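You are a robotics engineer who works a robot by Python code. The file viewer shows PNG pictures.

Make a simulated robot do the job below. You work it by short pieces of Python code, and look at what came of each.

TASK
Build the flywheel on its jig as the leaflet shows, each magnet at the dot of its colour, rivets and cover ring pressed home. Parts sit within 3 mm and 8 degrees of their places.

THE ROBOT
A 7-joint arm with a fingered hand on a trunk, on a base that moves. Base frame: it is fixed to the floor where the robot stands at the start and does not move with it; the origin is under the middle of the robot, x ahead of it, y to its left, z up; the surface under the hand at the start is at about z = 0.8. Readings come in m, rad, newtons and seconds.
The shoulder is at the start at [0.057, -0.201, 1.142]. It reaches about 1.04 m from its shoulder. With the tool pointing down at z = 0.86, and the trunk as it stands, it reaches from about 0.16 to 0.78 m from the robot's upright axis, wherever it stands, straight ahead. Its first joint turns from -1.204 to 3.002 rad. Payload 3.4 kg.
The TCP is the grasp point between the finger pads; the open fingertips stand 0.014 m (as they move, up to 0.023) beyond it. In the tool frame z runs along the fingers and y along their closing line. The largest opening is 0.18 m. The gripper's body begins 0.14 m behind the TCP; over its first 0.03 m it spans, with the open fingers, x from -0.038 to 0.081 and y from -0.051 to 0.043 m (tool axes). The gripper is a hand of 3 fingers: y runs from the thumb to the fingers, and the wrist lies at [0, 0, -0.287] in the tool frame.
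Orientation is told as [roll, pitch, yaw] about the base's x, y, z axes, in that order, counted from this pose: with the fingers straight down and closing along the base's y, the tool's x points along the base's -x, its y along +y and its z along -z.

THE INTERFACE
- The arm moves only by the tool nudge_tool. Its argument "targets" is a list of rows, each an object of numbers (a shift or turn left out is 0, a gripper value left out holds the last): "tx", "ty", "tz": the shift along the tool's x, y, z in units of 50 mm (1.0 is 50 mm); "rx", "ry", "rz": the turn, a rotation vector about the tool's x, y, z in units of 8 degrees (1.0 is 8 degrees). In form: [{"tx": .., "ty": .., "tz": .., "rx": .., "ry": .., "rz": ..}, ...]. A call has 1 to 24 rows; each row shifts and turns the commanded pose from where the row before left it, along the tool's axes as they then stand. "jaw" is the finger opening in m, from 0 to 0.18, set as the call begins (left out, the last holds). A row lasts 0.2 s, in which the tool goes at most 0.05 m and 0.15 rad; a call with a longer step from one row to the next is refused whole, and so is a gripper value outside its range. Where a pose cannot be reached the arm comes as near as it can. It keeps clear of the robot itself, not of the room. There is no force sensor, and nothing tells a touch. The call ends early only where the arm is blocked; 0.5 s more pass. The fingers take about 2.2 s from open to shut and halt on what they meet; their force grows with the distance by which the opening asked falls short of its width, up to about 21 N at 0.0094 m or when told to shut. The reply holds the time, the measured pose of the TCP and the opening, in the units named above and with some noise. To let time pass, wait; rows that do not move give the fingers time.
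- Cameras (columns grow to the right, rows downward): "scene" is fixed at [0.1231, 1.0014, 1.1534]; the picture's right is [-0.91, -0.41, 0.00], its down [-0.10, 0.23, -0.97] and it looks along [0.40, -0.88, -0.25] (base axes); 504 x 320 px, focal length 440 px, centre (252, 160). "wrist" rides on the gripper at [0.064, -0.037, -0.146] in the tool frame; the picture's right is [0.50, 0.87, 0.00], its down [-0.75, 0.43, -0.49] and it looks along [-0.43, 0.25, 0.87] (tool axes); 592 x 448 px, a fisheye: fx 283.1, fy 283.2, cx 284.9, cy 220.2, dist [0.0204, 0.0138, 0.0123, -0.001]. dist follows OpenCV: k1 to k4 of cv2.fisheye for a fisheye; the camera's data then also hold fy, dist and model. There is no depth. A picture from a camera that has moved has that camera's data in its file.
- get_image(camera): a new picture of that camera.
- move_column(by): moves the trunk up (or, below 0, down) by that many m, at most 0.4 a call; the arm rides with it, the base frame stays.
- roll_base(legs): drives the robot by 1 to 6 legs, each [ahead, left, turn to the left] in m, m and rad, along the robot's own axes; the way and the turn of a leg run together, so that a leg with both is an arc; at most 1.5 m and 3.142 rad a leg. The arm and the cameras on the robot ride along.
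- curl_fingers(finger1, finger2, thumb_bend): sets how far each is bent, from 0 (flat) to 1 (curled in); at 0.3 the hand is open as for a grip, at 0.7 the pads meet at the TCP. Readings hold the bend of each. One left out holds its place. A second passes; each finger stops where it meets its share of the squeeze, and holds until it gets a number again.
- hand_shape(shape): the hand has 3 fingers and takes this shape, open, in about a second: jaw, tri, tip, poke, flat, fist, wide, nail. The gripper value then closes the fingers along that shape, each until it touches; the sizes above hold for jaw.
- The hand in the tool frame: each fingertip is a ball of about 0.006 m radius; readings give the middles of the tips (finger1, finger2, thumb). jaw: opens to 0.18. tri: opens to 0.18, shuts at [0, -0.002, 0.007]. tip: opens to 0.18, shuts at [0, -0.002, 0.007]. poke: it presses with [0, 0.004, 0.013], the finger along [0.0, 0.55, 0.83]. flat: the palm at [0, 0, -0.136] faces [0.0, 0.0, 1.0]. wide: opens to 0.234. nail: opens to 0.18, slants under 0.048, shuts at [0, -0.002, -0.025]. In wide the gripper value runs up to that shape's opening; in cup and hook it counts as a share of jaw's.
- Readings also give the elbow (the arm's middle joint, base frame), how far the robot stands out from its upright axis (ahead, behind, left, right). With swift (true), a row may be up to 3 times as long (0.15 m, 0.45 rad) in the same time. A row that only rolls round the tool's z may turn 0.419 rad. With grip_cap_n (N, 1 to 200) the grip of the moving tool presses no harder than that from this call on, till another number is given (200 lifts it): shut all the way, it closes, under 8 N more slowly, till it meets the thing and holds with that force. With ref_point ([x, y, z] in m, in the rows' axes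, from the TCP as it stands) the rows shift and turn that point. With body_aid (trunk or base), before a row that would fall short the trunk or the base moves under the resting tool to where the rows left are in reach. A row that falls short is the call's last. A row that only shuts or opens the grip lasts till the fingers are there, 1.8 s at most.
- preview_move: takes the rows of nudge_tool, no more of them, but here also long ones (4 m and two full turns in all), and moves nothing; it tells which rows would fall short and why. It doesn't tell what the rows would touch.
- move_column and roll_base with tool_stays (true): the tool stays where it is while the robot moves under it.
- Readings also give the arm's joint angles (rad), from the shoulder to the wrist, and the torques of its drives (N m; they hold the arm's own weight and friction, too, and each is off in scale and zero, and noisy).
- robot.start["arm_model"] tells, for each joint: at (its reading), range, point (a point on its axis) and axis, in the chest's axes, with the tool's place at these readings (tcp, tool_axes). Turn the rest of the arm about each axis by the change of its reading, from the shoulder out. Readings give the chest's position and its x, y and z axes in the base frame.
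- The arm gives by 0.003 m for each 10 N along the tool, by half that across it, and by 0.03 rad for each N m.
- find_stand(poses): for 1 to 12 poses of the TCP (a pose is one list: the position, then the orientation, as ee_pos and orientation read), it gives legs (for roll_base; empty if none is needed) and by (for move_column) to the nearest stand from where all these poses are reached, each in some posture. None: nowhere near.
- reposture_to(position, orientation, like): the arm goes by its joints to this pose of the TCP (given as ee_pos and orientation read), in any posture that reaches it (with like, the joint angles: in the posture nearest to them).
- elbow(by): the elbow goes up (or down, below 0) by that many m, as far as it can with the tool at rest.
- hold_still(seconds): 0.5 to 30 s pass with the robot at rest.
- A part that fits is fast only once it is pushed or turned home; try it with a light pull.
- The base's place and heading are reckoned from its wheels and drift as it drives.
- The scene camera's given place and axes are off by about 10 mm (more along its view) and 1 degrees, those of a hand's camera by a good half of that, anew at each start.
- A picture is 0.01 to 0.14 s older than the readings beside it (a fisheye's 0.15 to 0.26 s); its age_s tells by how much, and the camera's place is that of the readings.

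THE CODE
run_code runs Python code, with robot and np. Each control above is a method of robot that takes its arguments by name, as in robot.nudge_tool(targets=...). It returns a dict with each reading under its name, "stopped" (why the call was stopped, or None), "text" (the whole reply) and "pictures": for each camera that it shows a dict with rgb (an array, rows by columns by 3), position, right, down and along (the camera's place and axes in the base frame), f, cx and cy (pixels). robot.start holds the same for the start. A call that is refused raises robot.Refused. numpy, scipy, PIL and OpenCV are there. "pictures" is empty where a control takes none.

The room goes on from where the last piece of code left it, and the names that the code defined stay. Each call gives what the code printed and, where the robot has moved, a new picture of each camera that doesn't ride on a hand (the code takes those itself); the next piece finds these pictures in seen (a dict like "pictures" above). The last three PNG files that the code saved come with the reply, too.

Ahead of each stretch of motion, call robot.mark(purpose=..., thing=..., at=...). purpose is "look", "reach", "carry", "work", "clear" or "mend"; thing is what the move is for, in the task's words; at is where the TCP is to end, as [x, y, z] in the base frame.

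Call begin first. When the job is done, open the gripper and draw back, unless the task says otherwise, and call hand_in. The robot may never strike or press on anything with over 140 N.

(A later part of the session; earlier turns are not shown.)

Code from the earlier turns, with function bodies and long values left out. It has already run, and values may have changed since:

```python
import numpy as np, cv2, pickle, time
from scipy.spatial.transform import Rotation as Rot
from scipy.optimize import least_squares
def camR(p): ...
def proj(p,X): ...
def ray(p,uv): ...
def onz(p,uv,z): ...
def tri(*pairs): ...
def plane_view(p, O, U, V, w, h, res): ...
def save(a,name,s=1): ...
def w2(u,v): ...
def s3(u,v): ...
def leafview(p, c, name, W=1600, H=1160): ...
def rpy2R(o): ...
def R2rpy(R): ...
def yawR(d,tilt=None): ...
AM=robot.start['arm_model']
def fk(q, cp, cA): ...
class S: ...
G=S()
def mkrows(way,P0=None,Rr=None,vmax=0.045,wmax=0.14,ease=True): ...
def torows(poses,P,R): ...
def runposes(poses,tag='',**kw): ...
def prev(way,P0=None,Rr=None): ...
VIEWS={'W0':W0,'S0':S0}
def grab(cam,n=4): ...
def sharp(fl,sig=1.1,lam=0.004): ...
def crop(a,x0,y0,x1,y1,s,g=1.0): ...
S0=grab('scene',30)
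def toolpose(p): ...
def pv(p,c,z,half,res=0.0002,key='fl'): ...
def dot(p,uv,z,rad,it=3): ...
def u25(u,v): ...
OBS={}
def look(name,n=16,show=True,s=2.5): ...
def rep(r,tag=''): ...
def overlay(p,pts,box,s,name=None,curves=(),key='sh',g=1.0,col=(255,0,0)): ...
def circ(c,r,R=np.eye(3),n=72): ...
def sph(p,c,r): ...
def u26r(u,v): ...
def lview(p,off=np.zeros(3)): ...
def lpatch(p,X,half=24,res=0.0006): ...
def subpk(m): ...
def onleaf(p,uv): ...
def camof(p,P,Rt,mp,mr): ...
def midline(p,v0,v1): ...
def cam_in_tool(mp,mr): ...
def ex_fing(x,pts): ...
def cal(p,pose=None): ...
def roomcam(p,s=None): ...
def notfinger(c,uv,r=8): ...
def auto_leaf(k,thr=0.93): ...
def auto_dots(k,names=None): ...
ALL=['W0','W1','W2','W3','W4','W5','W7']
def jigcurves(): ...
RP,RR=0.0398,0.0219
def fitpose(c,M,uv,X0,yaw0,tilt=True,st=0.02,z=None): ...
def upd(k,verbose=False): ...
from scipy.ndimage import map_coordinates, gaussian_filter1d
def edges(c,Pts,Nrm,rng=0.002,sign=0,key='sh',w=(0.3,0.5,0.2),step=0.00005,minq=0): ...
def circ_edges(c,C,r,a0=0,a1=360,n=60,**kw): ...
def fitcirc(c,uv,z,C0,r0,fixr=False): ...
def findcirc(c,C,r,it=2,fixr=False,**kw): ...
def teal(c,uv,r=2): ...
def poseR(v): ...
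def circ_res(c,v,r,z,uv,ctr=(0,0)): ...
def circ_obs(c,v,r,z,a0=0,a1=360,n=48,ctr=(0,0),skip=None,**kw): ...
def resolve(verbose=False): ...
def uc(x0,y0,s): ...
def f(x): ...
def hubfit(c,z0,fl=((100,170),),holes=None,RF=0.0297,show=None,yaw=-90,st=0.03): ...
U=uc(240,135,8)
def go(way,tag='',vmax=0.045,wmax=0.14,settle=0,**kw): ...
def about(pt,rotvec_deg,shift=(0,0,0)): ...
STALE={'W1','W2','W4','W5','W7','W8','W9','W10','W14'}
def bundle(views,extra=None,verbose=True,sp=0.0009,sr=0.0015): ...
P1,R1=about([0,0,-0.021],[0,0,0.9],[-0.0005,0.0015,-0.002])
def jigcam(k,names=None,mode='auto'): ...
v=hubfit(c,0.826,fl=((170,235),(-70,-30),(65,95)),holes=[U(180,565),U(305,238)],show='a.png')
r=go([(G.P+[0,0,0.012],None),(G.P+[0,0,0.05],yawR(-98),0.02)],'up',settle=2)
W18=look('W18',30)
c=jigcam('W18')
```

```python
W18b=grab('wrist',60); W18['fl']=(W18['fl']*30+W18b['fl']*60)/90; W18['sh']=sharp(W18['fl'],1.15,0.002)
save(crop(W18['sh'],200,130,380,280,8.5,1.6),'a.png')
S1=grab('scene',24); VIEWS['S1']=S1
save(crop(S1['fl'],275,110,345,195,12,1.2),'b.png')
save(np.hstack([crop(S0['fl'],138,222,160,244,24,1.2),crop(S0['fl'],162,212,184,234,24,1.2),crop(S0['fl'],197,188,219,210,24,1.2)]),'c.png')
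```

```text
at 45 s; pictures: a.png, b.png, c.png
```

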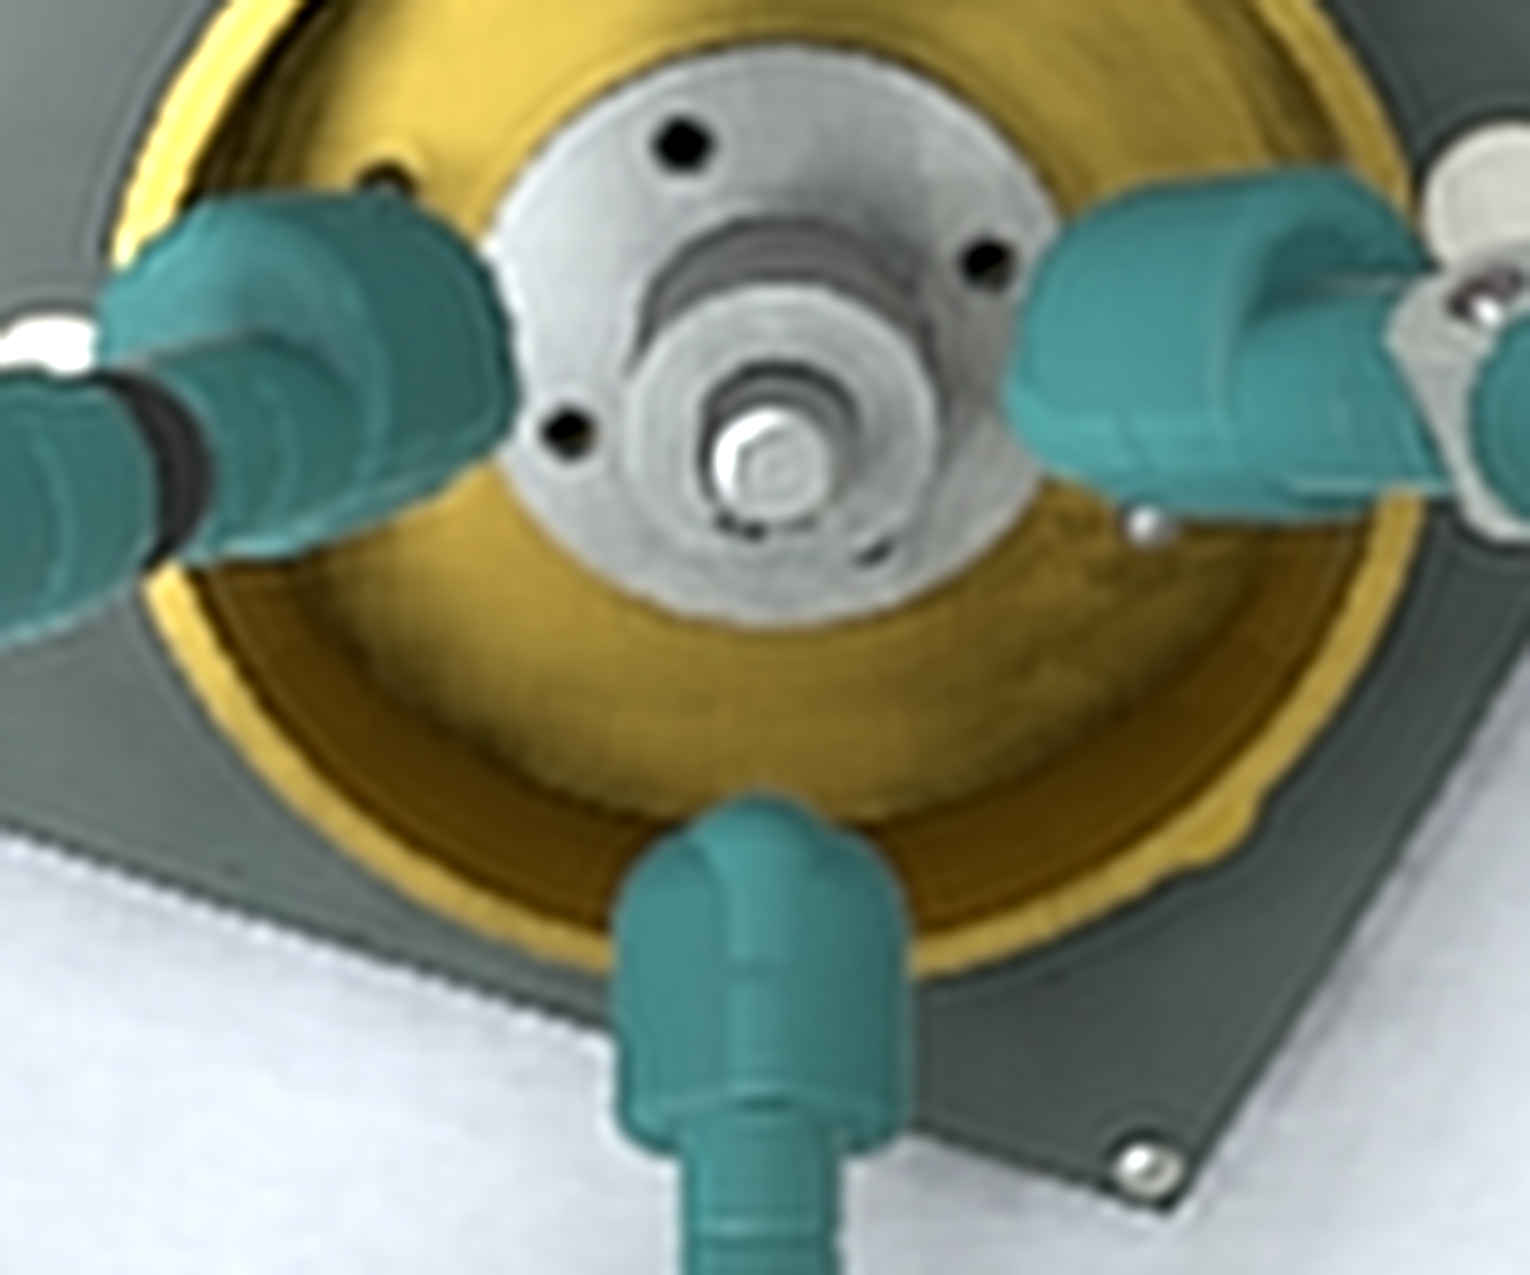

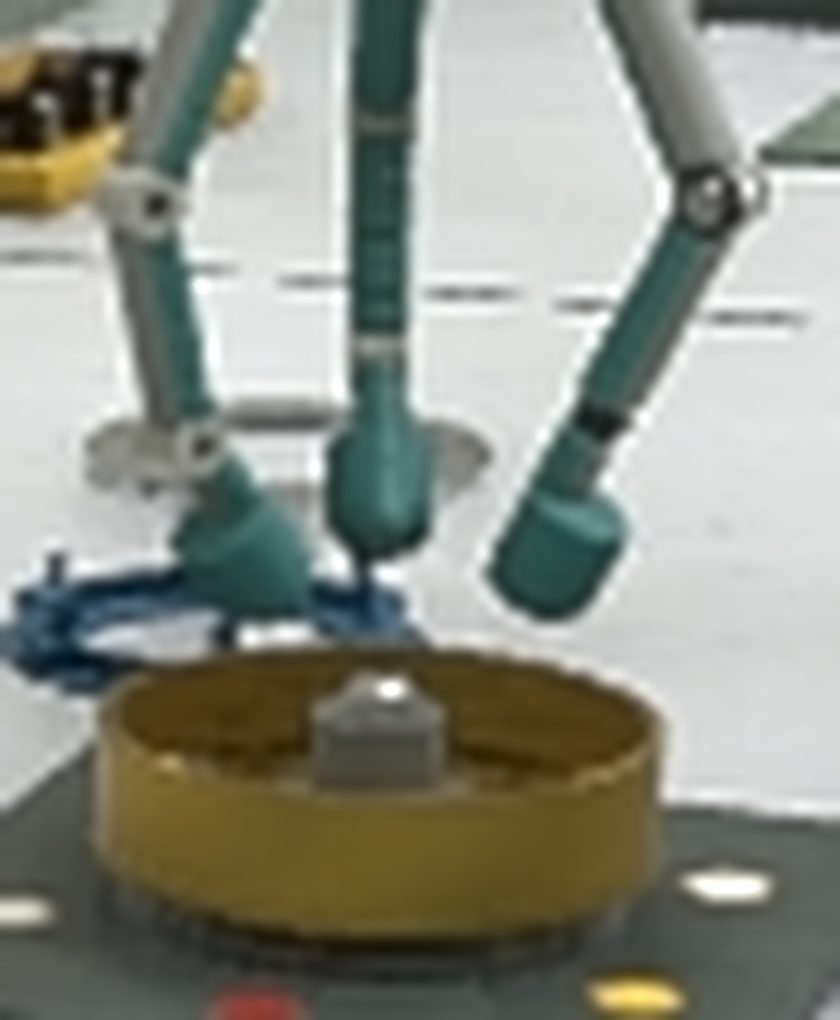

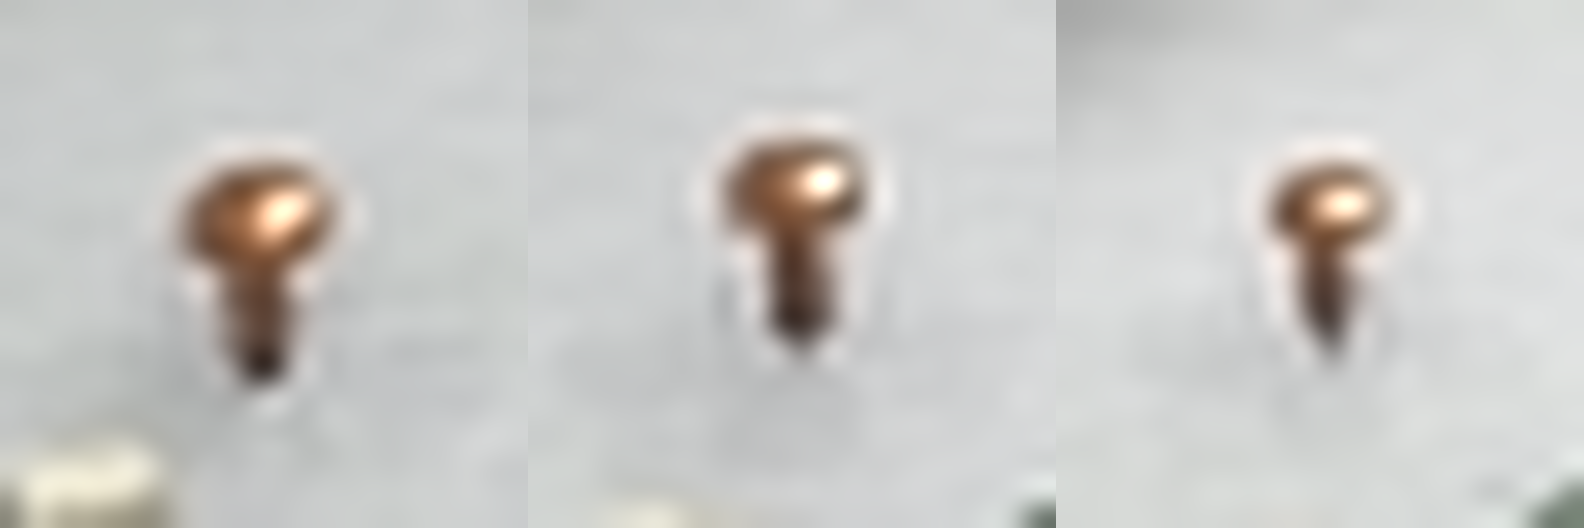

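```python
def tipsheet(keys,name):
    ims=[]
    for k in keys:
        p=VIEWS[k]; c=camof(p,np.zeros(3),np.eye(3),G.mp,G.mr); row=[]
        for t in p['read']['fingertips']:
            X=np.array(t); uv=np.round(proj(c,X))
            row.append(overlay(c,[X],(uv[0]-32,uv[1]-24,uv[0]+32,uv[1]+24),8,curves=[sph(c,X,0.006)],g=1.5))
        ims.append(np.hstack(row))
    save(np.vstack(ims),name)
tipsheet(['W10','W11','W18'],'a.png')
```

```text
at 45 s; pictures: a.png
```

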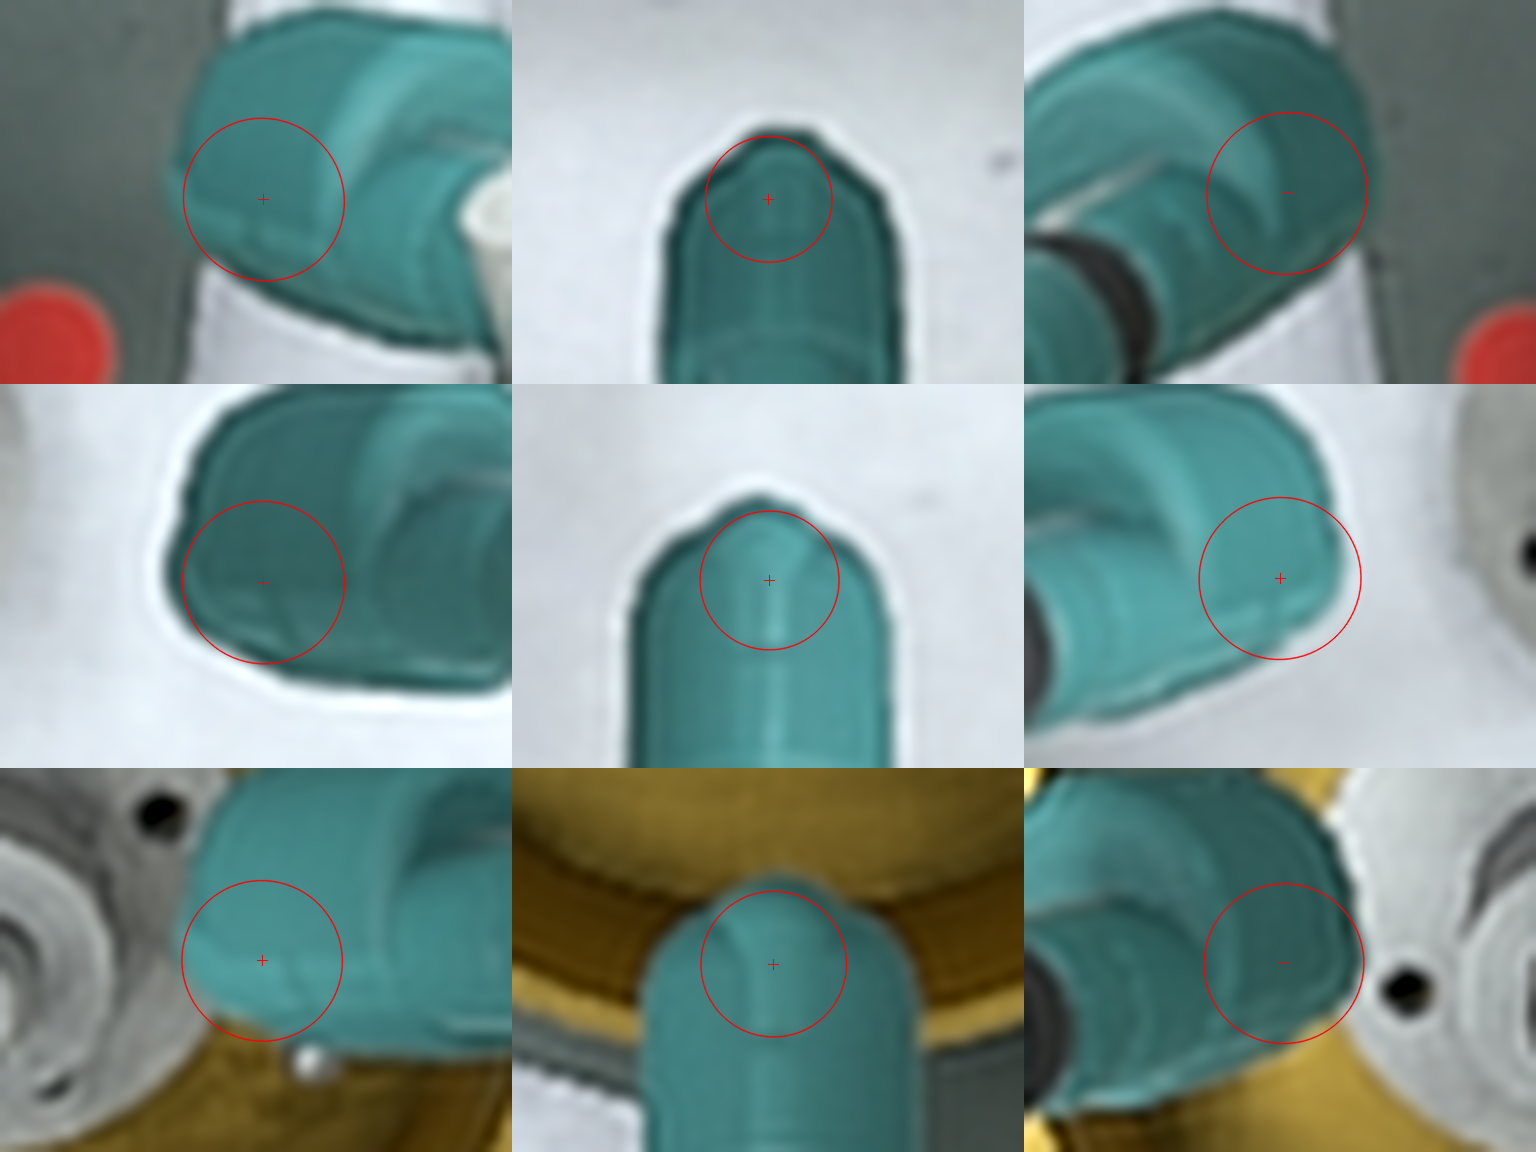

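```python
def tealmap(p):
    a=p['fl']; return ((a[...,1]+a[...,2])/2-a[...,0])
def f2mid(p,v):
    a=p['fl'][v-1:v+2,258:320].mean(0); fg=a[26:36].mean(0)
    out=[]
    for side in(a[:31],a[::-1][:31]):
        d=np.linalg.norm(np.diff(side,axis=0),axis=1); d[26:]=0; i=int(np.argmax(d))
        if i<1: return np.nan
        w=d[max(i-2,0):i+3]; out.append((w*np.arange(max(i-2,0),i+3)).sum()/w.sum()+.5)
    return 258+(out[0]+61-out[1])/2
for k,p in VIEWS.items():
    if p.get('model')!='fisheye': continue
    print(k,[round(float(np.nanmedian([f2mid(p,v) for v in range(a,b,3)])),2) for a,b in((330,355),(365,380),(395,415),(420,444))], p['read']['joint angles'][6] if 'read' in p else '')
```

```text
W0 [288.21, 291.32, 285.8, 288.82] 
W1 [288.21, 288.28, 288.5, 288.76] 0.353
W2 [288.62, 288.56, 288.55, 288.88] 0.454
W3 [288.55, 288.55, 288.53, 288.85] 0.129
W4 [288.28, 288.31, 288.51, 289.0] 0.169
W5 [296.76, 288.32, 288.52, 288.71] 0.164
W6 [290.36, 288.72, 288.84, 288.96] 0.164
W7 [289.15, 289.03, 289.02, 289.16] 0.284
W8 [288.69, 288.64, 288.74, 288.88] 0.293
W9 [288.5, 288.47, 288.58, 288.75] 0.302
W10 [288.26, 288.26, 288.28, 288.99] 0.271
W11 [288.47, 284.84, 288.64, 288.83] -2.25
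W12 [288.65, 288.49, 288.51, 289.01] -2.258
W13 [288.64, 288.49, 289.12, 289.06] -2.262
W14 [285.73, 288.57, 288.84, 288.92] 1.48
W15 [285.25, 288.54, 288.73, 288.91] 1.501
W16 [281.74, 289.47, 288.95, 288.61] 1.496
W17 [287.41, 286.32, 292.78, 288.8] 1.506
W18 [284.41, 289.03, 289.08, 289.11] 1.473
at 45 s; pictures: none, as the robot has not moved
```

```python
def ball_edges(p,X,a0,a1,n=9,mp=None,mr=None,rng=3.5):
    c=camof(p,np.zeros(3),np.eye(3),G.mp,G.mr); uv0=proj(c,X); rp=0.006/np.linalg.norm(X-c['position'])*283.1*1.03
    out=[]
    for a in np.radians(np.linspace(a0,a1,n)):
        d=np.array([np.cos(a),-np.sin(a)]); s=np.arange(rp-rng-3,rp+rng+3,0.1); q=uv0+s[:,None]*d
        v=np.stack([map_coordinates(p['fl'][...,k],[q[:,1],q[:,0]],order=3) for k in range(3)],1)
        g=np.linalg.norm(np.gradient(gaussian_filter1d(v,4,axis=0),axis=0),axis=1); g[:30]=0; g[-30:]=0; i=np.argmax(g)
        if 31<i<len(s)-32 and g[i]>0.7: out.append(q[i])
    return np.array(out).reshape(-1,2)
BE=[]
ARC={'W1':[(175,215),(60,120),(-35,5)],'W4':[(175,225),(60,120),(-45,5)],'W10':[(175,235),(60,120),(-55,5)],'W11':[(180,240),(55,125),(-60,0)],'W12':[(185,240),(55,125),(-60,-5)],'W18':[(185,235),(55,125),(-55,-5)]}
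for k,arcs in ARC.items():
    p=VIEWS[k]; T=np.array(p['read']['fingertips']); rho=np.hypot(T[:,0],T[:,1]); print(k,np.round(rho*1e3,1),np.round(T[:,2]*1e3,1),p['read']['gripper_width'])
    for i,(ang,arc) in enumerate(zip((30,150,270),arcs)):
        X=np.array([rho[i]*np.cos(np.radians(ang)),rho[i]*np.sin(np.radians(ang)),0.007])
        e=ball_edges(p,X+[0.0008,-0.0005,0],*arc); BE.append((k,i,ang,rho[i],e))
def ballres(c,X,e,rb):
    d=ray(c,e); w=X-c['position']; return np.linalg.norm(np.cross(d,w),axis=1)-rb
def f(x):
    c=cam_in_tool(x[:3],G.mr); o=[]
    for j,(k,i,ang,rho,e) in enumerate(BE):
        rr=rho+x[4+2*j]; X=np.array([rr*np.cos(np.radians(ang)),rr*np.sin(np.radians(ang)),0.007+x[5+2*j]])
        if len(e): o.append(ballres(c,X,e,x[3])/0.0003)
    return np.concatenate(o+[x[4::2]/0.0007,x[5::2]/0.0004,ex_fing(np.r_[x[:3],G.mr],None)])
s=least_squares(f,np.r_[G.mp,0.006,np.zeros(2*len(BE))],x_scale=0.001,loss='soft_l1'); print(np.round(s.x*1e3,2),s.cost,np.round(np.sqrt(np.diag(np.linalg.inv(s.jac.T@s.jac)))[:4]*1e3,2),G.mp)
```

```text
W1 [96.3 95.3 95.4] [7.  6.9 7.2] 0.1798
W4 [81.  81.8 81.9] [6.2 7.7 6.9] 0.1482
W10 [76.5 76.  77.5] [6.5 6.8 7.3] 0.1375
W11 [42.1 42.2 39.9] [6.6 7.8 7.2] 0.0709
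W12 [31.4 31.2 32.2] [7.2 6.9 6.9] 0.0511
W18 [26.4 26.9 26.2] [7.  7.1 8.2] 0.04
[-0.67 -0.83 -4.13  6.35 -0.03  0.04  0.59 -0.16  0.72 -0.06 -0.04  0.04
 -0.79  0.17 -0.14 -0.13 -0.39  0.05  0.55 -0.14 -0.55 -0.24 -0.72  0.02
 -0.33  0.07  1.55 -0.07 -0.64  0.08 -0.28  0.03 -0.56  0.05  0.62  0.08
  0.04 -0.01  0.43  0.14] 26.593224249493478 [0.4  0.25 1.   0.3 ] [-5.42187864e-05 -1.28267670e-03 -3.52930743e-03]
at 45 s; pictures: none, as the robot has not moved
```

```python
BALLMP=s.x[:3].copy(); _cb=cam_in_tool(BALLMP,G.mr); _BX=np.array([[0.06*np.cos(a),0.06*np.sin(a),0.007] for a in np.radians([30,150,270])]); _BUV=proj(_cb,_BX)
_exf=ex_fing
def ex_fing(x,pts): return np.r_[_exf(x,pts),(proj(cam_in_tool(x[:3],x[3:6]),_BX)-_BUV).ravel()/0.6]
STALE|={'W16','W18'}
for k in('W16','W18'):
    if k not in ALL: ALL.append(k)
c=G.cams['W18']
for n,uv in dict(h135=(701,367),h45=(790,401),h225=(667,452)).items(): OBS['W18',n]=dot(c,u25(*uv),0.826,0.0028)[0]
resolve(True)
c=G.cams['W18']; jc=G.jig[:3]
HOL=np.array([[RR*np.cos(a),RR*np.sin(a),0] for a in np.radians([135,45,225])])
f=fitpose(c,HOL,np.array([OBS['W18',n] for n in('h135','h45','h225')]),jc+[0,0,0.018],0,st=0.001); print('holes',(f[0]-jc)*1e3,f[1:])
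for k in('W18','W10'):
    c=G.cams[k]
    for z in(0.036,0.039,0.042):
        C,rr,e=findcirc(c,jc+[0,0,z],0.0555,rng=0.0015,sign=1,a0=(0 if k=='W18' else 0),a1=360,n=120); print(k,'rim in',z,np.round((C-jc)*1e3,2),round(rr,4),round(e*1e3,2))
c=G.cams['W18']
for z in(0.017,0.019): C,rr,e=findcirc(c,jc+[0,0,z],0.030,rng=0.0015,sign=-1,w=(0,0,1),n=90); print('flange',z,np.round((C-jc)*1e3,2),round(rr,4),round(e*1e3,2))
ims=[]
for k in('W0','W7'):
    q=dict(G.cams[k]); q['rgb']=q['sh'].clip(0,255).astype(np.uint8); ims.append(plane_view(q,[0.49,0.28,0.808],[0,-1,0],[-1,0,0],1300,760,0.0004))
save(ims[0],'a.png'); save(ims[1],'b.png')
```

```text
cost 41.5132161481101 196
mount mm [-0.59 -0.79 -4.29] +- [0.38 0.36 0.62] deg [-0.61 -0.48 -0.14] +- [0.09 0.09 0.09]
jig [ 0.426  -0.0028  0.8086  0.0019  0.0765] [0.0009 0.0009 0.0011 0.0023 0.0003]
stands {0: array([0., 0., 0.]), 1: array([-2. ,  2.9,  0.5])}
W0 [-0.  -0.1  0.2] [-0.01 -0.    0.05] rms 0.04
W1 [-0.5 -0.7 -1.4] [ 0.02  0.01 -0.05] rms 0.03
W2 [0.7 0.9 0.2] [ 0.04 -0.25 -0.05] rms 0.06
W3 [-0.5  0.2 -0.2] [ 0.02 -0.01 -0.01] rms 0.09
W4 [ 0.9 -1.5  0.8] [-0.04 -0.1   0.01] rms 0.14
W5 [-1.1  0.4  3.8] [-0.07  0.09  0.  ] rms 0.14
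W7 [-0.5 -0.5 -0.5] [-0.16  0.12  0.02] rms 0.15
W8 [ 0.2 -1.  -0.5] [0.02 0.03 0.07] rms 0.03
W9 [ 0.5  0.2 -1.1] [0.03 0.05 0.03] rms 0.03
W10 [ 0.5 -0.2  0.4] [ 0.03 -0.13  0.03] rms 0.06
W14 [ 1.3  0.5 -0. ] [-0.01 -0.01 -0.  ] rms 0.03
W15 [-0.5  0.   0.1] [ 0.   -0.04 -0.03] rms 0.04
W16 [1.8 0.5 1.1] [0.03 0.06 0.01] rms 0.03
W18 [ 1.6  0.5 -2.4] [ 0.06  0.15 -0.06] rms 0.06
holes [ 0.39502092 -0.8712755  14.601929  ] (np.float64(0.44384002830332664), array([-5.62558477e-03, -9.59484177e-06]), np.float64(0.13))
W18 rim in 0.036 [ 0.1  -1.09 36.  ] 0.0559 0.1
W18 rim in 0.039 [-4.1e-01  2.0e-02  3.9e+01] 0.0551 0.1
W18 rim in 0.042 [-0.87  1.09 42.  ] 0.0543 0.11
W10 rim in 0.036 [ 1.21  0.16 36.  ] 0.056 0.05
W10 rim in 0.039 [ 0.04  0.15 39.  ] 0.0552 0.05
W10 rim in 0.042 [-1.14  0.14 42.  ] 0.0544 0.06
flange 0.017 [ 0.32 -0.2  17.  ] 0.0294 0.15
flange 0.019 [ 0.02  0.46 19.  ] 0.0291 0.14
at 45 s; pictures: a.png, b.png
```

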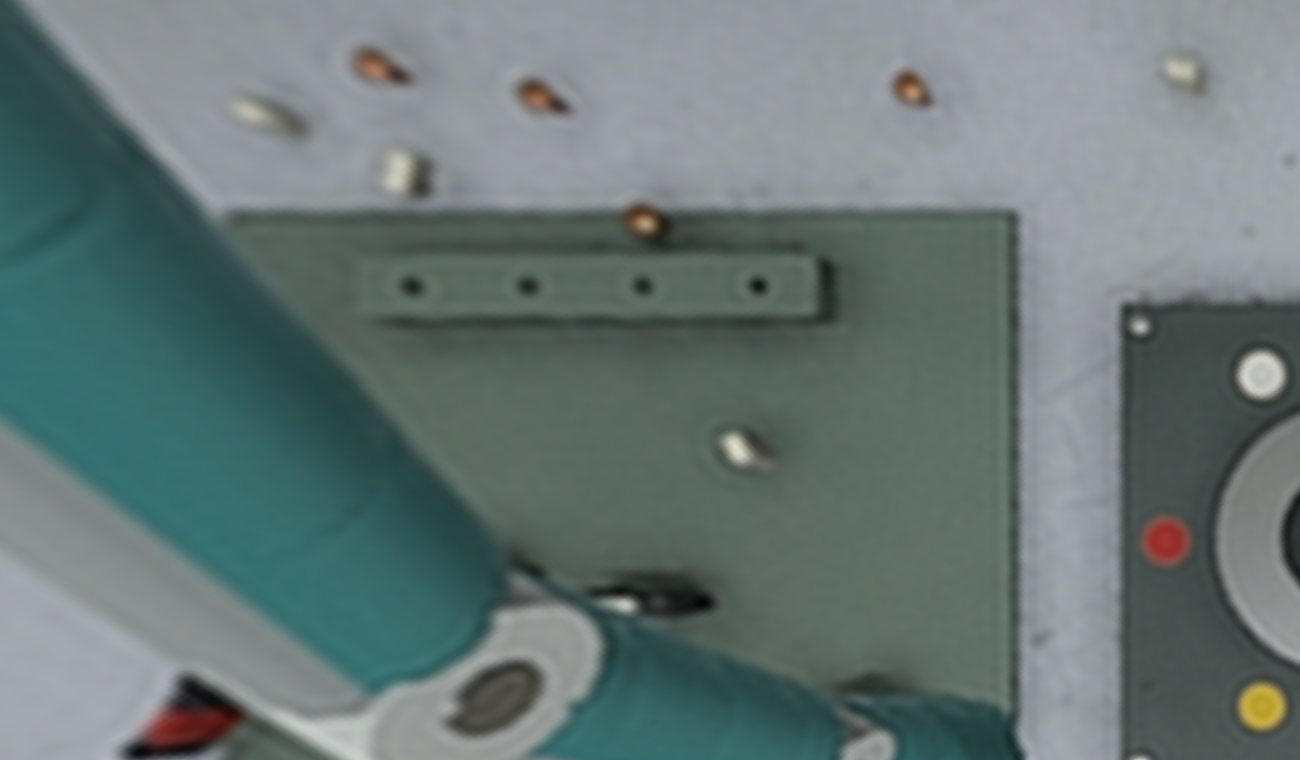

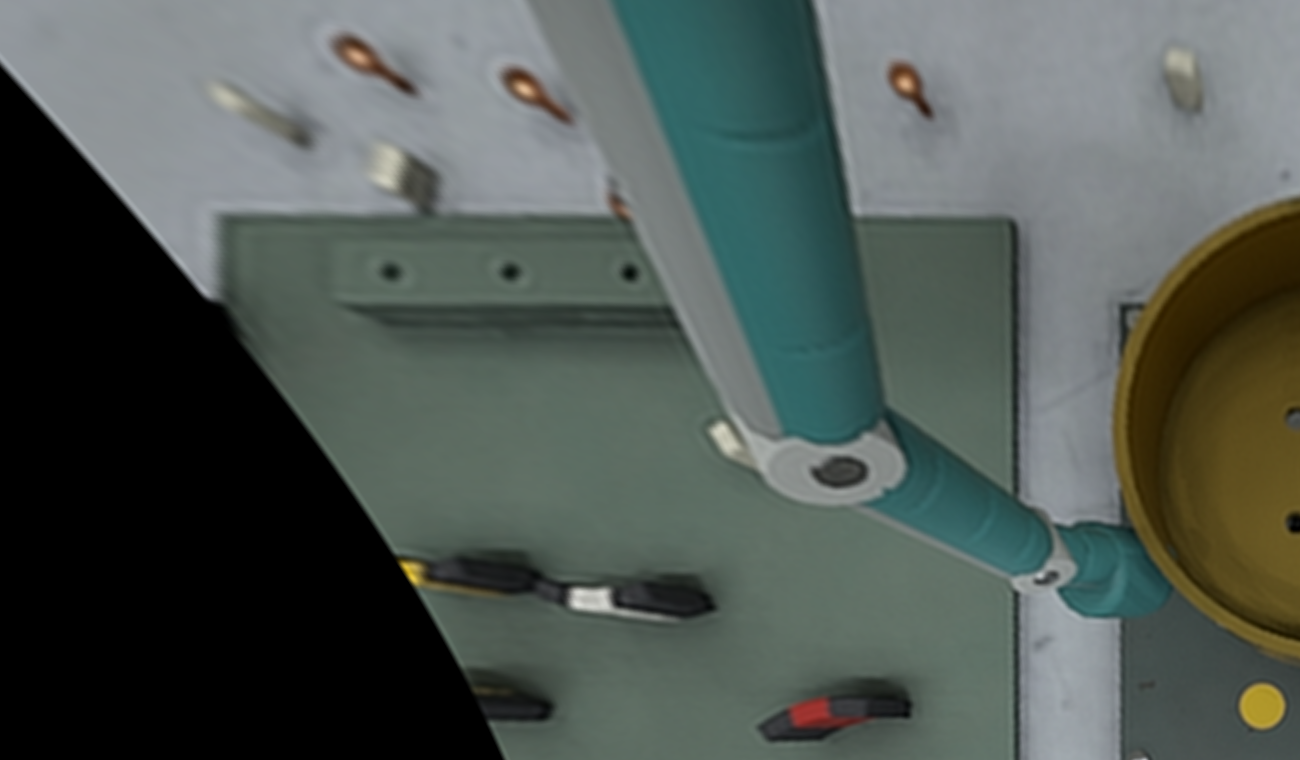

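```python
def frompv(c,O,res,w,h,u,v): return proj(c,np.array([O[0]-(v-h/2)*res,O[1]-(u-w/2)*res,O[2]]))
O=[0.49,0.28,0.808]; A=lambda u,v:frompv(G.cams['W0'],O,0.0004,1300,760,u,v); B=lambda u,v:frompv(G.cams['W7'],O,0.0004,1300,760,u,v)
cm=G.cams
print('r1 head',tri((cm['W0'],A(909,88)),(cm['W7'],B(906,81)),(cm['W18'],u25(1333,208)),(cm['W14'],u25(1334,189))))
print('r1 tip',tri((cm['W0'],A(926,103)),(cm['W7'],B(929,114)),(cm['W18'],u25(1311,205))))
print('r3',tri((cm['W0'],A(535,95)),(cm['W7'],B(523,87))),tri((cm['W0'],A(567,111)),(cm['W7'],B(569,120))))
print('r4',tri((cm['W0'],A(373,65)),(cm['W7'],B(355,54))),tri((cm['W0'],A(407,80)),(cm['W7'],B(413,92))))
print('r2',onz(cm['W0'],A(645,220),0.814))
print('rack',[tri((cm['W0'],A(*a)),(cm['W7'],B(*b)))[0] for a,b in(((412,286),(391,271)),((528,286),(510,271)),((643,286),(630,271)))])
print('mat corner',tri((cm['W0'],A(1016,213)),(cm['W7'],B(1013,221)),(cm['W18'],u25(1203,220))))
save(np.hstack([crop(cm['W18']['sh'],515,68,547,100,20,1.3),crop(cm['W7']['sh'],412,282,444,314,20,1.3)]),'a.png')
for o in([0.606,0.176,0.82],):
    print(robot.find_stand(poses=[[0.61,0.39,0.815,0,0,0],[0.36,0.2,0.82,0,0,0],[0.575,0.565,0.815,0,0,0],[0.52,-0.21,0.81,0,0,0],[0.425,-0.05,0.86,0,0,0],[0.36,0.2,0.9,0,0,0]])['text'])
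```

```text
r1 head (array([0.60484921, 0.17431237, 0.81165947]), [array([ 0.1, -0.1]), array([-0.2, -0.3]), array([0.3, 0.2]), array([0.3, 0. ])])
r1 tip (array([0.60417426, 0.17389407, 0.80018628]), [array([-0. , -0.1]), array([-0. , -0.2]), array([0.5, 0.1])])
r3 (array([0.60103766, 0.32160643, 0.81369003]), [array([0.4, 0.1]), array([-0.6,  0.1])]) (array([0.59993903, 0.31910323, 0.80234222]), [array([0.3, 0.1]), array([-0.4,  0.1])])
r4 (array([0.61182206, 0.38369203, 0.81557273]), [array([0.4, 0. ]), array([-0.6,  0.2])]) (array([0.61326892, 0.3856891 , 0.80066744]), [array([0.3, 0. ]), array([-0.4,  0.1])])
r2 [0.55188011 0.27695956 0.814     ]
rack [array([0.52360607, 0.36188094, 0.82096524]), array([0.52362035, 0.31693361, 0.82093122]), array([0.52388689, 0.27243899, 0.82047885])]
mat corner (array([0.55988518, 0.13867679, 0.80010011]), [array([0.4, 0.4]), array([-0.4, -0.3]), array([-0.2,  0.5])])
legs: [[0.15, 0.225, 0.0]]
by: 0.0
at 45 s; pictures: scene, a.png
```

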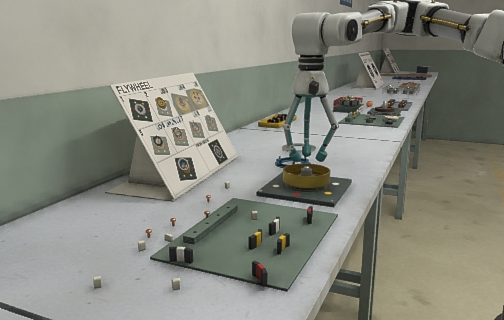

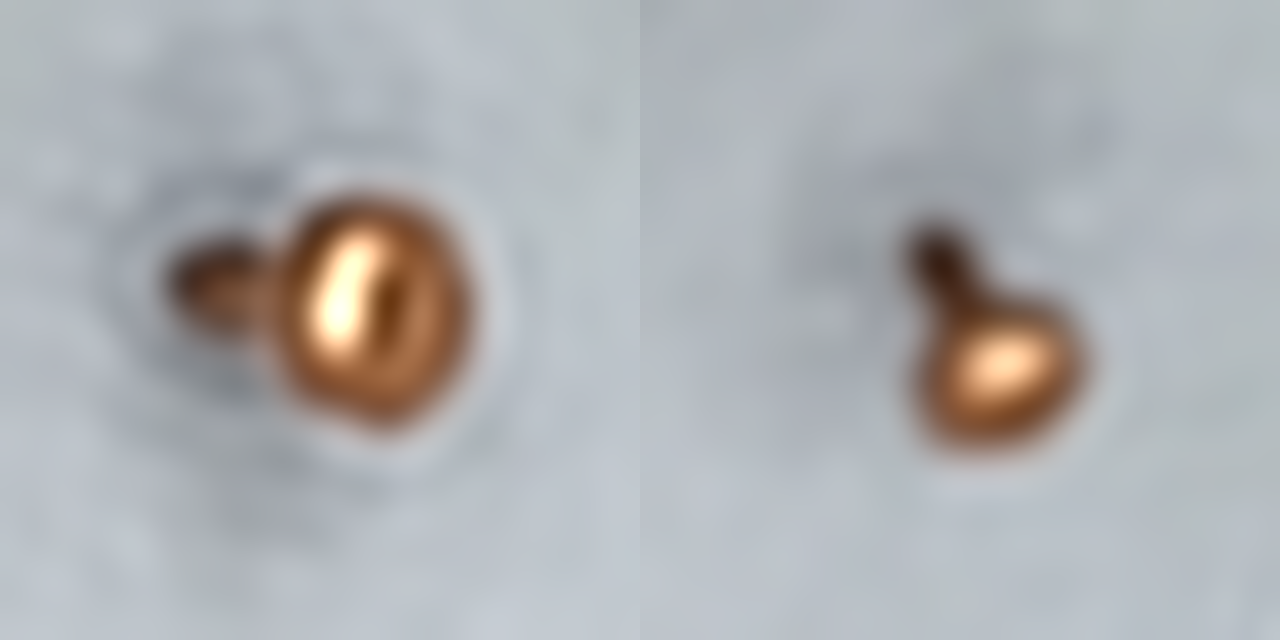

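```python
LO_=np.array([r[0] for r in AM['range']]); HI_=np.array([r[1] for r in AM['range']])
def ik(P,R,q0,cp,cA,margin=0.06):
    def f(q):
        p,Rk,_=fk(q,cp,cA); return np.r_[(p-P)*100,Rot.from_matrix(Rk@R.T).as_rotvec()*30,(q-q0)*0.01]
    s=least_squares(f,np.clip(q0,LO_+margin+1e-6,HI_-margin-1e-6),bounds=(LO_+margin,HI_-margin),max_nfev=60)
    return s.x,np.linalg.norm(s.fun[:3])/100,np.linalg.norm(s.fun[3:6])/30
L=G.last; cA=L['chest axes']; cp1=np.array(L['chest position']); q0=np.array(L['joint angles']); print(cp1,L['robot x, y, heading'])
tests=dict(jig=(0.426,0,0.84),jigR=(0.40,-0.05,0.9),r4=(0.613,0.385,0.815),r4h=(0.613,0.385,0.88),sp5=(0.58,0.565,0.815),sp1=(0.615,0.066,0.815),mr=(0.36,0.2,0.82),mrh=(0.36,0.2,0.89),my=(0.36,0.336,0.86),blue=(0.52,-0.208,0.81),blueh=(0.52,-0.208,0.88),cover=(0.565,-0.39,0.81))
for dx,dy in((0,0.26),(0.02,0.26),(0.02,0.22),(0.03,0.29)):
    s=f'{dx},{dy}: '
    for n,P in tests.items():
        q,e,er=ik(np.array(P),yawR(-20),np.r_[q0[:6],0],cp1+[dx,dy,0],cA); s+=f'{n} {e*1e3:.0f}/{np.degrees(er):.1f} q4={q[3]:.2f}| '
    print(s)
```

```text
[-0.0467  0.1427  1.1506] [-0.0863, 0.1502, -0.002]
0,0.26: jig 0/0.0 q4=2.04| jigR 0/0.0 q4=2.04| r4 0/0.0 q4=1.31| r4h 0/0.0 q4=1.31| sp5 0/0.0 q4=1.04| sp1 0/0.0 q4=1.35| mr 0/0.0 q4=2.40| mrh 0/0.0 q4=2.40| my 0/0.0 q4=2.34| blue 0/0.0 q4=1.18| blueh 0/0.0 q4=1.19| cover 47/8.5 q4=0.35| 
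0.02,0.26: jig 0/0.0 q4=2.11| jigR 0/0.0 q4=2.10| r4 0/0.0 q4=1.41| r4h 0/0.0 q4=1.42| sp5 0/0.0 q4=1.16| sp1 0/0.0 q4=1.45| mr 1/0.1 q4=2.45| mrh 1/0.2 q4=2.45| my 0/0.0 q4=2.40| blue 0/0.0 q4=1.28| blueh 0/0.0 q4=1.29| cover 40/7.2 q4=0.35| 
0.02,0.22: jig 0/0.0 q4=2.16| jigR 0/0.0 q4=2.17| r4 0/0.0 q4=1.35| r4h 0/0.0 q4=1.35| sp5 0/0.0 q4=1.00| sp1 0/0.0 q4=1.49| mr 0/0.0 q4=2.45| mrh 0/0.0 q4=2.45| my 0/0.0 q4=2.35| blue 0/0.0 q4=1.41| blueh 0/0.0 q4=1.42| cover 25/4.5 q4=0.35| 
0.03,0.29: jig 0/0.0 q4=2.09| jigR 0/0.0 q4=2.07| r4 0/0.0 q4=1.50| r4h 0/0.0 q4=1.50| sp5 0/0.0 q4=1.31| sp1 0/0.0 q4=1.47| mr 5/0.9 q4=2.45| mrh 5/1.0 q4=2.45| my 0/0.0 q4=2.45| blue 0/0.0 q4=1.21| blueh 0/0.0 q4=1.22| cover 48/8.6 q4=0.35|
at 45 s; pictures: none, as the robot has not moved
```

```python
robot.mark(purpose='reach',thing='rivet',at=[0.607,0.171,0.82])
r=robot.roll_base(legs=[[0,0.26,0]])
print(r['text']); G.last=r; G.stand=2; G.sd[2]=G.sd[1].copy()
G.P=G.P+[np.array(r['robot x, y, heading'])[0]+0.0863,np.array(r['robot x, y, heading'])[1]-0.1502,0]
W19=look('W19',24)
```

```text
clock: 47.9
ee_pos: [0.4251, 0.2578, 0.8965]
orientation: [0.001, -0.002, -1.708]
gripper_width: 0.04
shape: jaw
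bend: [0.61, 0.61, 0.61]
fingertips: [[0.0224, 0.014, 0.007], [-0.0235, 0.0131, 0.0071], [-0.0003, -0.0262, 0.0082]]
joint angles: [2.016, 0.827, -1.84, 2.203, 1.73, -1.428, 1.473]
joint torques: [11.94, -3.22, 12.63, -1.31, -0.6, 0.06, 0.2]
elbow: [0.2426, -0.0567, 1.2313]
trunk travel left (down, up): [-0.257, 0.286]
robot x, y, heading: [-0.0883, 0.409, -0.0]
stands out: [0.56, 0.283, 0.271, 0.544]
chest position: [-0.0453, 0.4013, 1.1518]
chest axes: [[0.9929, 0.0015, -0.1191], [-0.001, 1.0, 0.004], [0.1191, -0.0038, 0.9929]]
W19 cam-tool [0.4233 0.2569 0.8947] minus cmd [ 0.38  1.34 -0.35] [-0.15 -0.15  0.07]
at 48 s; pictures: scene, W19.png
```

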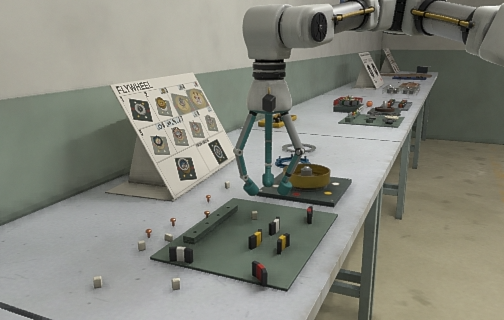

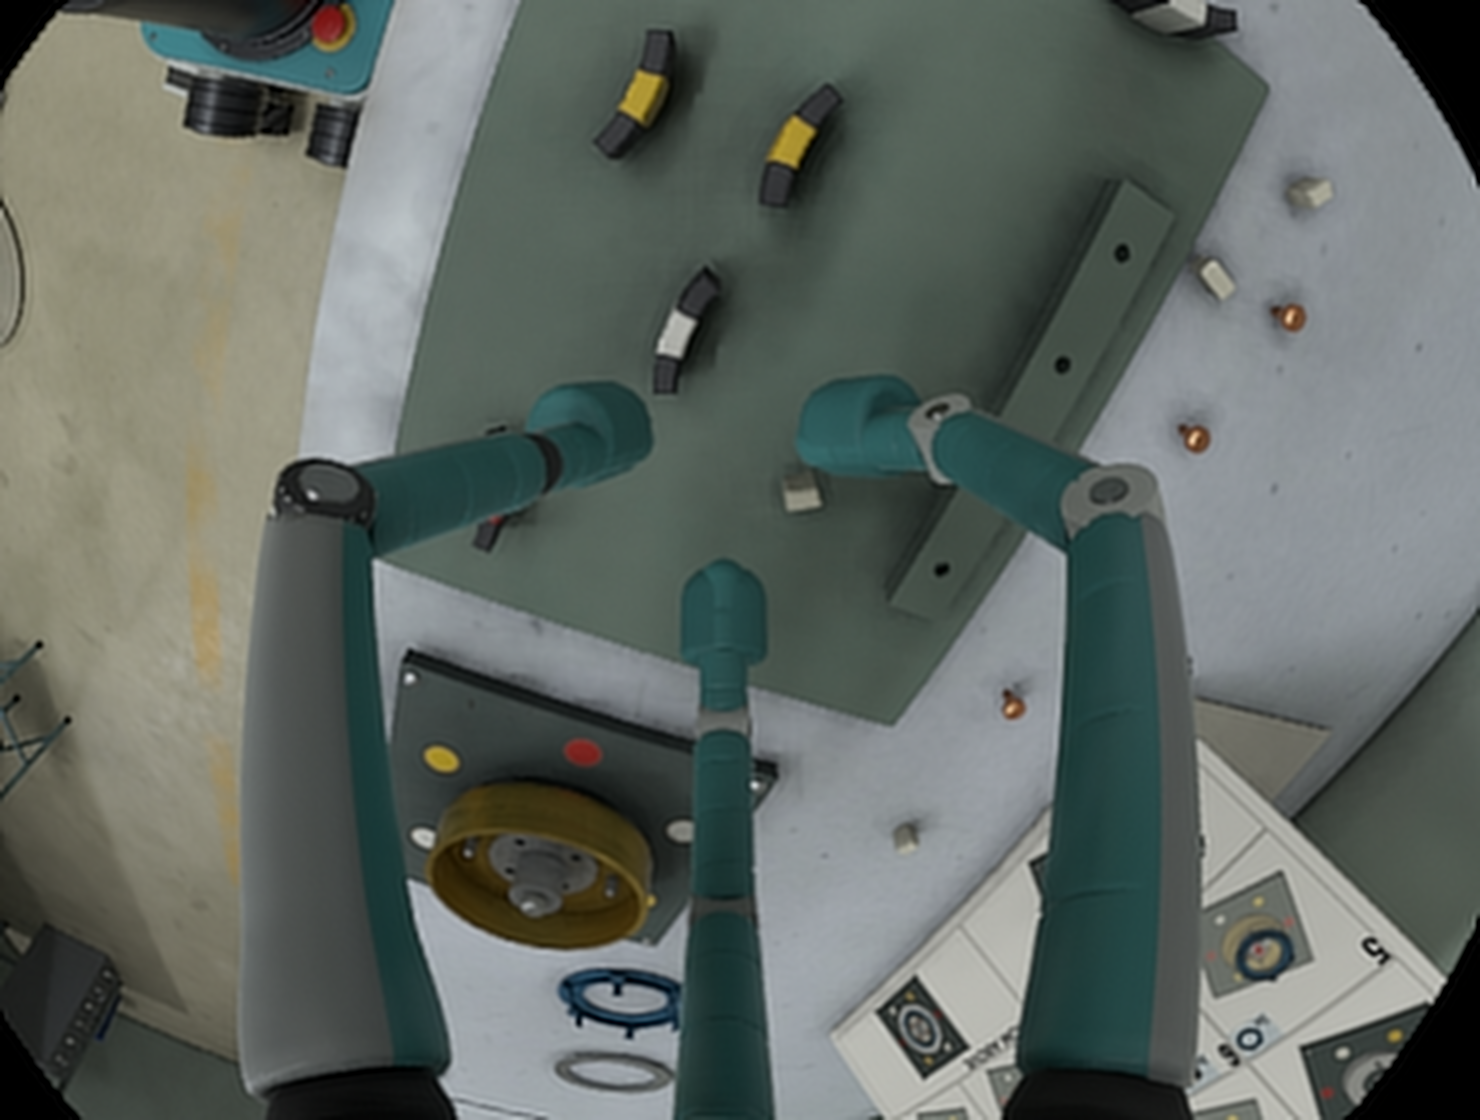

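```python
c=roomcam(W19)
for n,uv in dict(Yn=(441,759),Rl=(583,752)).items(): OBS['W19',n],rr=dot(c,u25(*uv),G.jig[2],0.0088); print(n,rr,(onz(c,OBS['W19',n],G.jig[2])-G.pts[n])*1e3)
dd=np.mean([G.pts[n]-onz(c,OBS['W19',n],G.jig[2]) for n in('Yn','Rl')],0); G.sd[2]=G.sd[2]+[dd[0],dd[1],0]
print(auto_leaf('W19',0.9))
cm=G.cams
rk={'W19':[u25(1122,253),u25(1062,365),None,u25(941,569)],'W0':[A(412,286),A(528,286),A(643,286),A(759,286)],'W7':[B(391,271),B(510,271),B(630,271),None]}
for k,l in rk.items():
    cc_=roomcam(VIEWS[k])
    for i,uv in enumerate(l):
        if uv is not None: OBS[k,f'rk{i}']=dot(cc_,uv,0.815,0.003)[0]
ALL.append('W19'); resolve(True); cm=G.cams
print([np.round(G.pts[f'rk{i}'],4) for i in range(4)])
print('r1 head',tri((cm['W0'],A(909,88)),(cm['W7'],B(906,81)),(cm['W18'],u25(1333,208)),(cm['W14'],u25(1334,189)),(cm['W19'],u25(1013,707))))
print('r3',tri((cm['W0'],A(535,95)),(cm['W7'],B(523,87)),(cm['W19'],u25(1196,438))))
print('r4',tri((cm['W0'],A(373,65)),(cm['W7'],B(355,54)),(cm['W19'],u25(1292,317))))
print('mat corner',tri((cm['W0'],A(1016,213)),(cm['W7'],B(1013,221)),(cm['W18'],u25(1203,220)),(cm['W19'],u25(891,723))))
q=dict(cm['W19']); q['rgb']=(q['sh']*1.3).clip(0,255).astype(np.uint8); save(plane_view(q,[0.49,0.31,0.82],[0,-1,0],[-1,0,0],1400,1300,0.00025),'a.png')
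S2=grab('scene',16); VIEWS['S2']=S2; save(crop(S2['fl'],225,115,335,205,12,1.2),'b.png')
```

```text
Yn 0.008940805 [-0.69966648 -2.88087072  0.        ]
Rl 0.008817491 [-0.08408544 -2.38375567  0.        ]
2
cost 368.7696611510929 209
mount mm [-0.11 -0.52 -3.63] +- [0.4  0.37 0.65] deg [-0.68 -0.64 -0.17] +- [0.09 0.09 0.1 ]
jig [ 0.4265 -0.0029  0.8075  0.0015  0.0766] [0.001  0.001  0.0012 0.0024 0.0003]
stands {0: array([0., 0., 0.]), 1: array([-1.3,  2.8,  0.4]), 2: array([-1.4,  6.5,  0.6])}
W0 [-0.   0.6 -0.5] [-0.06 -0.02 -0.02] rms 0.94
W1 [-0.6 -0.7 -1.5] [ 0.01  0.01 -0.01] rms 0.11
W2 [1.  1.  0.7] [ 0.06 -0.16 -0.02] rms 0.09
W3 [-1.   0.3  0.2] [0.01 0.01 0.01] rms 0.1
W4 [ 0.4 -1.6  1.1] [ 0.01 -0.08  0.03] rms 0.15
W5 [-1.5  0.2  3.8] [-0.01  0.02  0.03] rms 0.16
W7 [-0.7 -0.7 -4.2] [-0.22  0.01  0.01] rms 1.44
W8 [-0.  -0.9 -0.9] [-0.01  0.02  0.04] rms 0.06
W9 [ 0.2  0.2 -1.4] [0.   0.03 0.  ] rms 0.07
W10 [0.3 0.  0.4] [ 0.   -0.03  0.01] rms 0.09
W14 [1.2 0.6 0.1] [ 0.   -0.03 -0.01] rms 0.09
W15 [-0.6  0.2  0.4] [ 0.   -0.03 -0.04] rms 0.13
W16 [1.6 0.7 1.1] [ 0.   -0.01 -0.  ] rms 0.04
W18 [ 1.4  0.7 -2.6] [ 0.02  0.04 -0.05] rms 0.12
W19 [0.1 0.7 0.2] [0.03 0.05 0.01] rms 0.91
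bad [('W7', 'L6', array([0.5 , 1.27])), ('W7', 'L7', array([-0.02,  1.74])), ('W7', 'Yn', array([ 1.37, -0.03])), ('W19', 'Yn', array([0.78, 0.22])), ('W19', 'L3', array([-2.84,  0.13])), ('W19', 'L7', array([-1.52, -0.47])), ('W0', 'rk0', array([-1.96,  0.35])), ('W0', 'rk1', array([-2.19,  0.2 ])), ('W0', 'rk2', array([-0.14,  1.12])), ('W0', 'rk3', array([-5.33, -0.6 ])), ('W7', 'rk0', array([-3.06, -0.02])), ('W7', 'rk1', array([-3.21,  0.06])), ('W7', 'rk2', array([ 0.09, -1.54]))]
[array([0.5325, 0.3725, 0.8045]), array([0.5323, 0.3251, 0.8051]), array([0.5327, 0.2882, 0.8015]), array([0.5347, 0.2287, 0.8024])]
r1 head (array([0.60856195, 0.17669722, 0.80712699]), [array([-0.5,  0.5]), array([-0.6, -1. ]), array([ 0.9, -0.6]), array([ 0.6, -0.9]), array([-0.8,  0.4])])
r3 (array([0.60457086, 0.32753431, 0.80860757]), [array([0.4, 0.6]), array([-0.6, -0.8]), array([-0.1,  0.6])])
r4 (array([0.61601798, 0.391804  , 0.80958949]), [array([0.5, 0.6]), array([-0.7, -0.9]), array([0.1, 0.8])])
mat corner (array([0.56185442, 0.13997545, 0.79719493]), [array([0.1, 0.7]), array([-0.6, -0.8]), array([ 0.4, -0.3]), array([-0.5,  0.1])])
at 48 s; pictures: a.png, b.png
```

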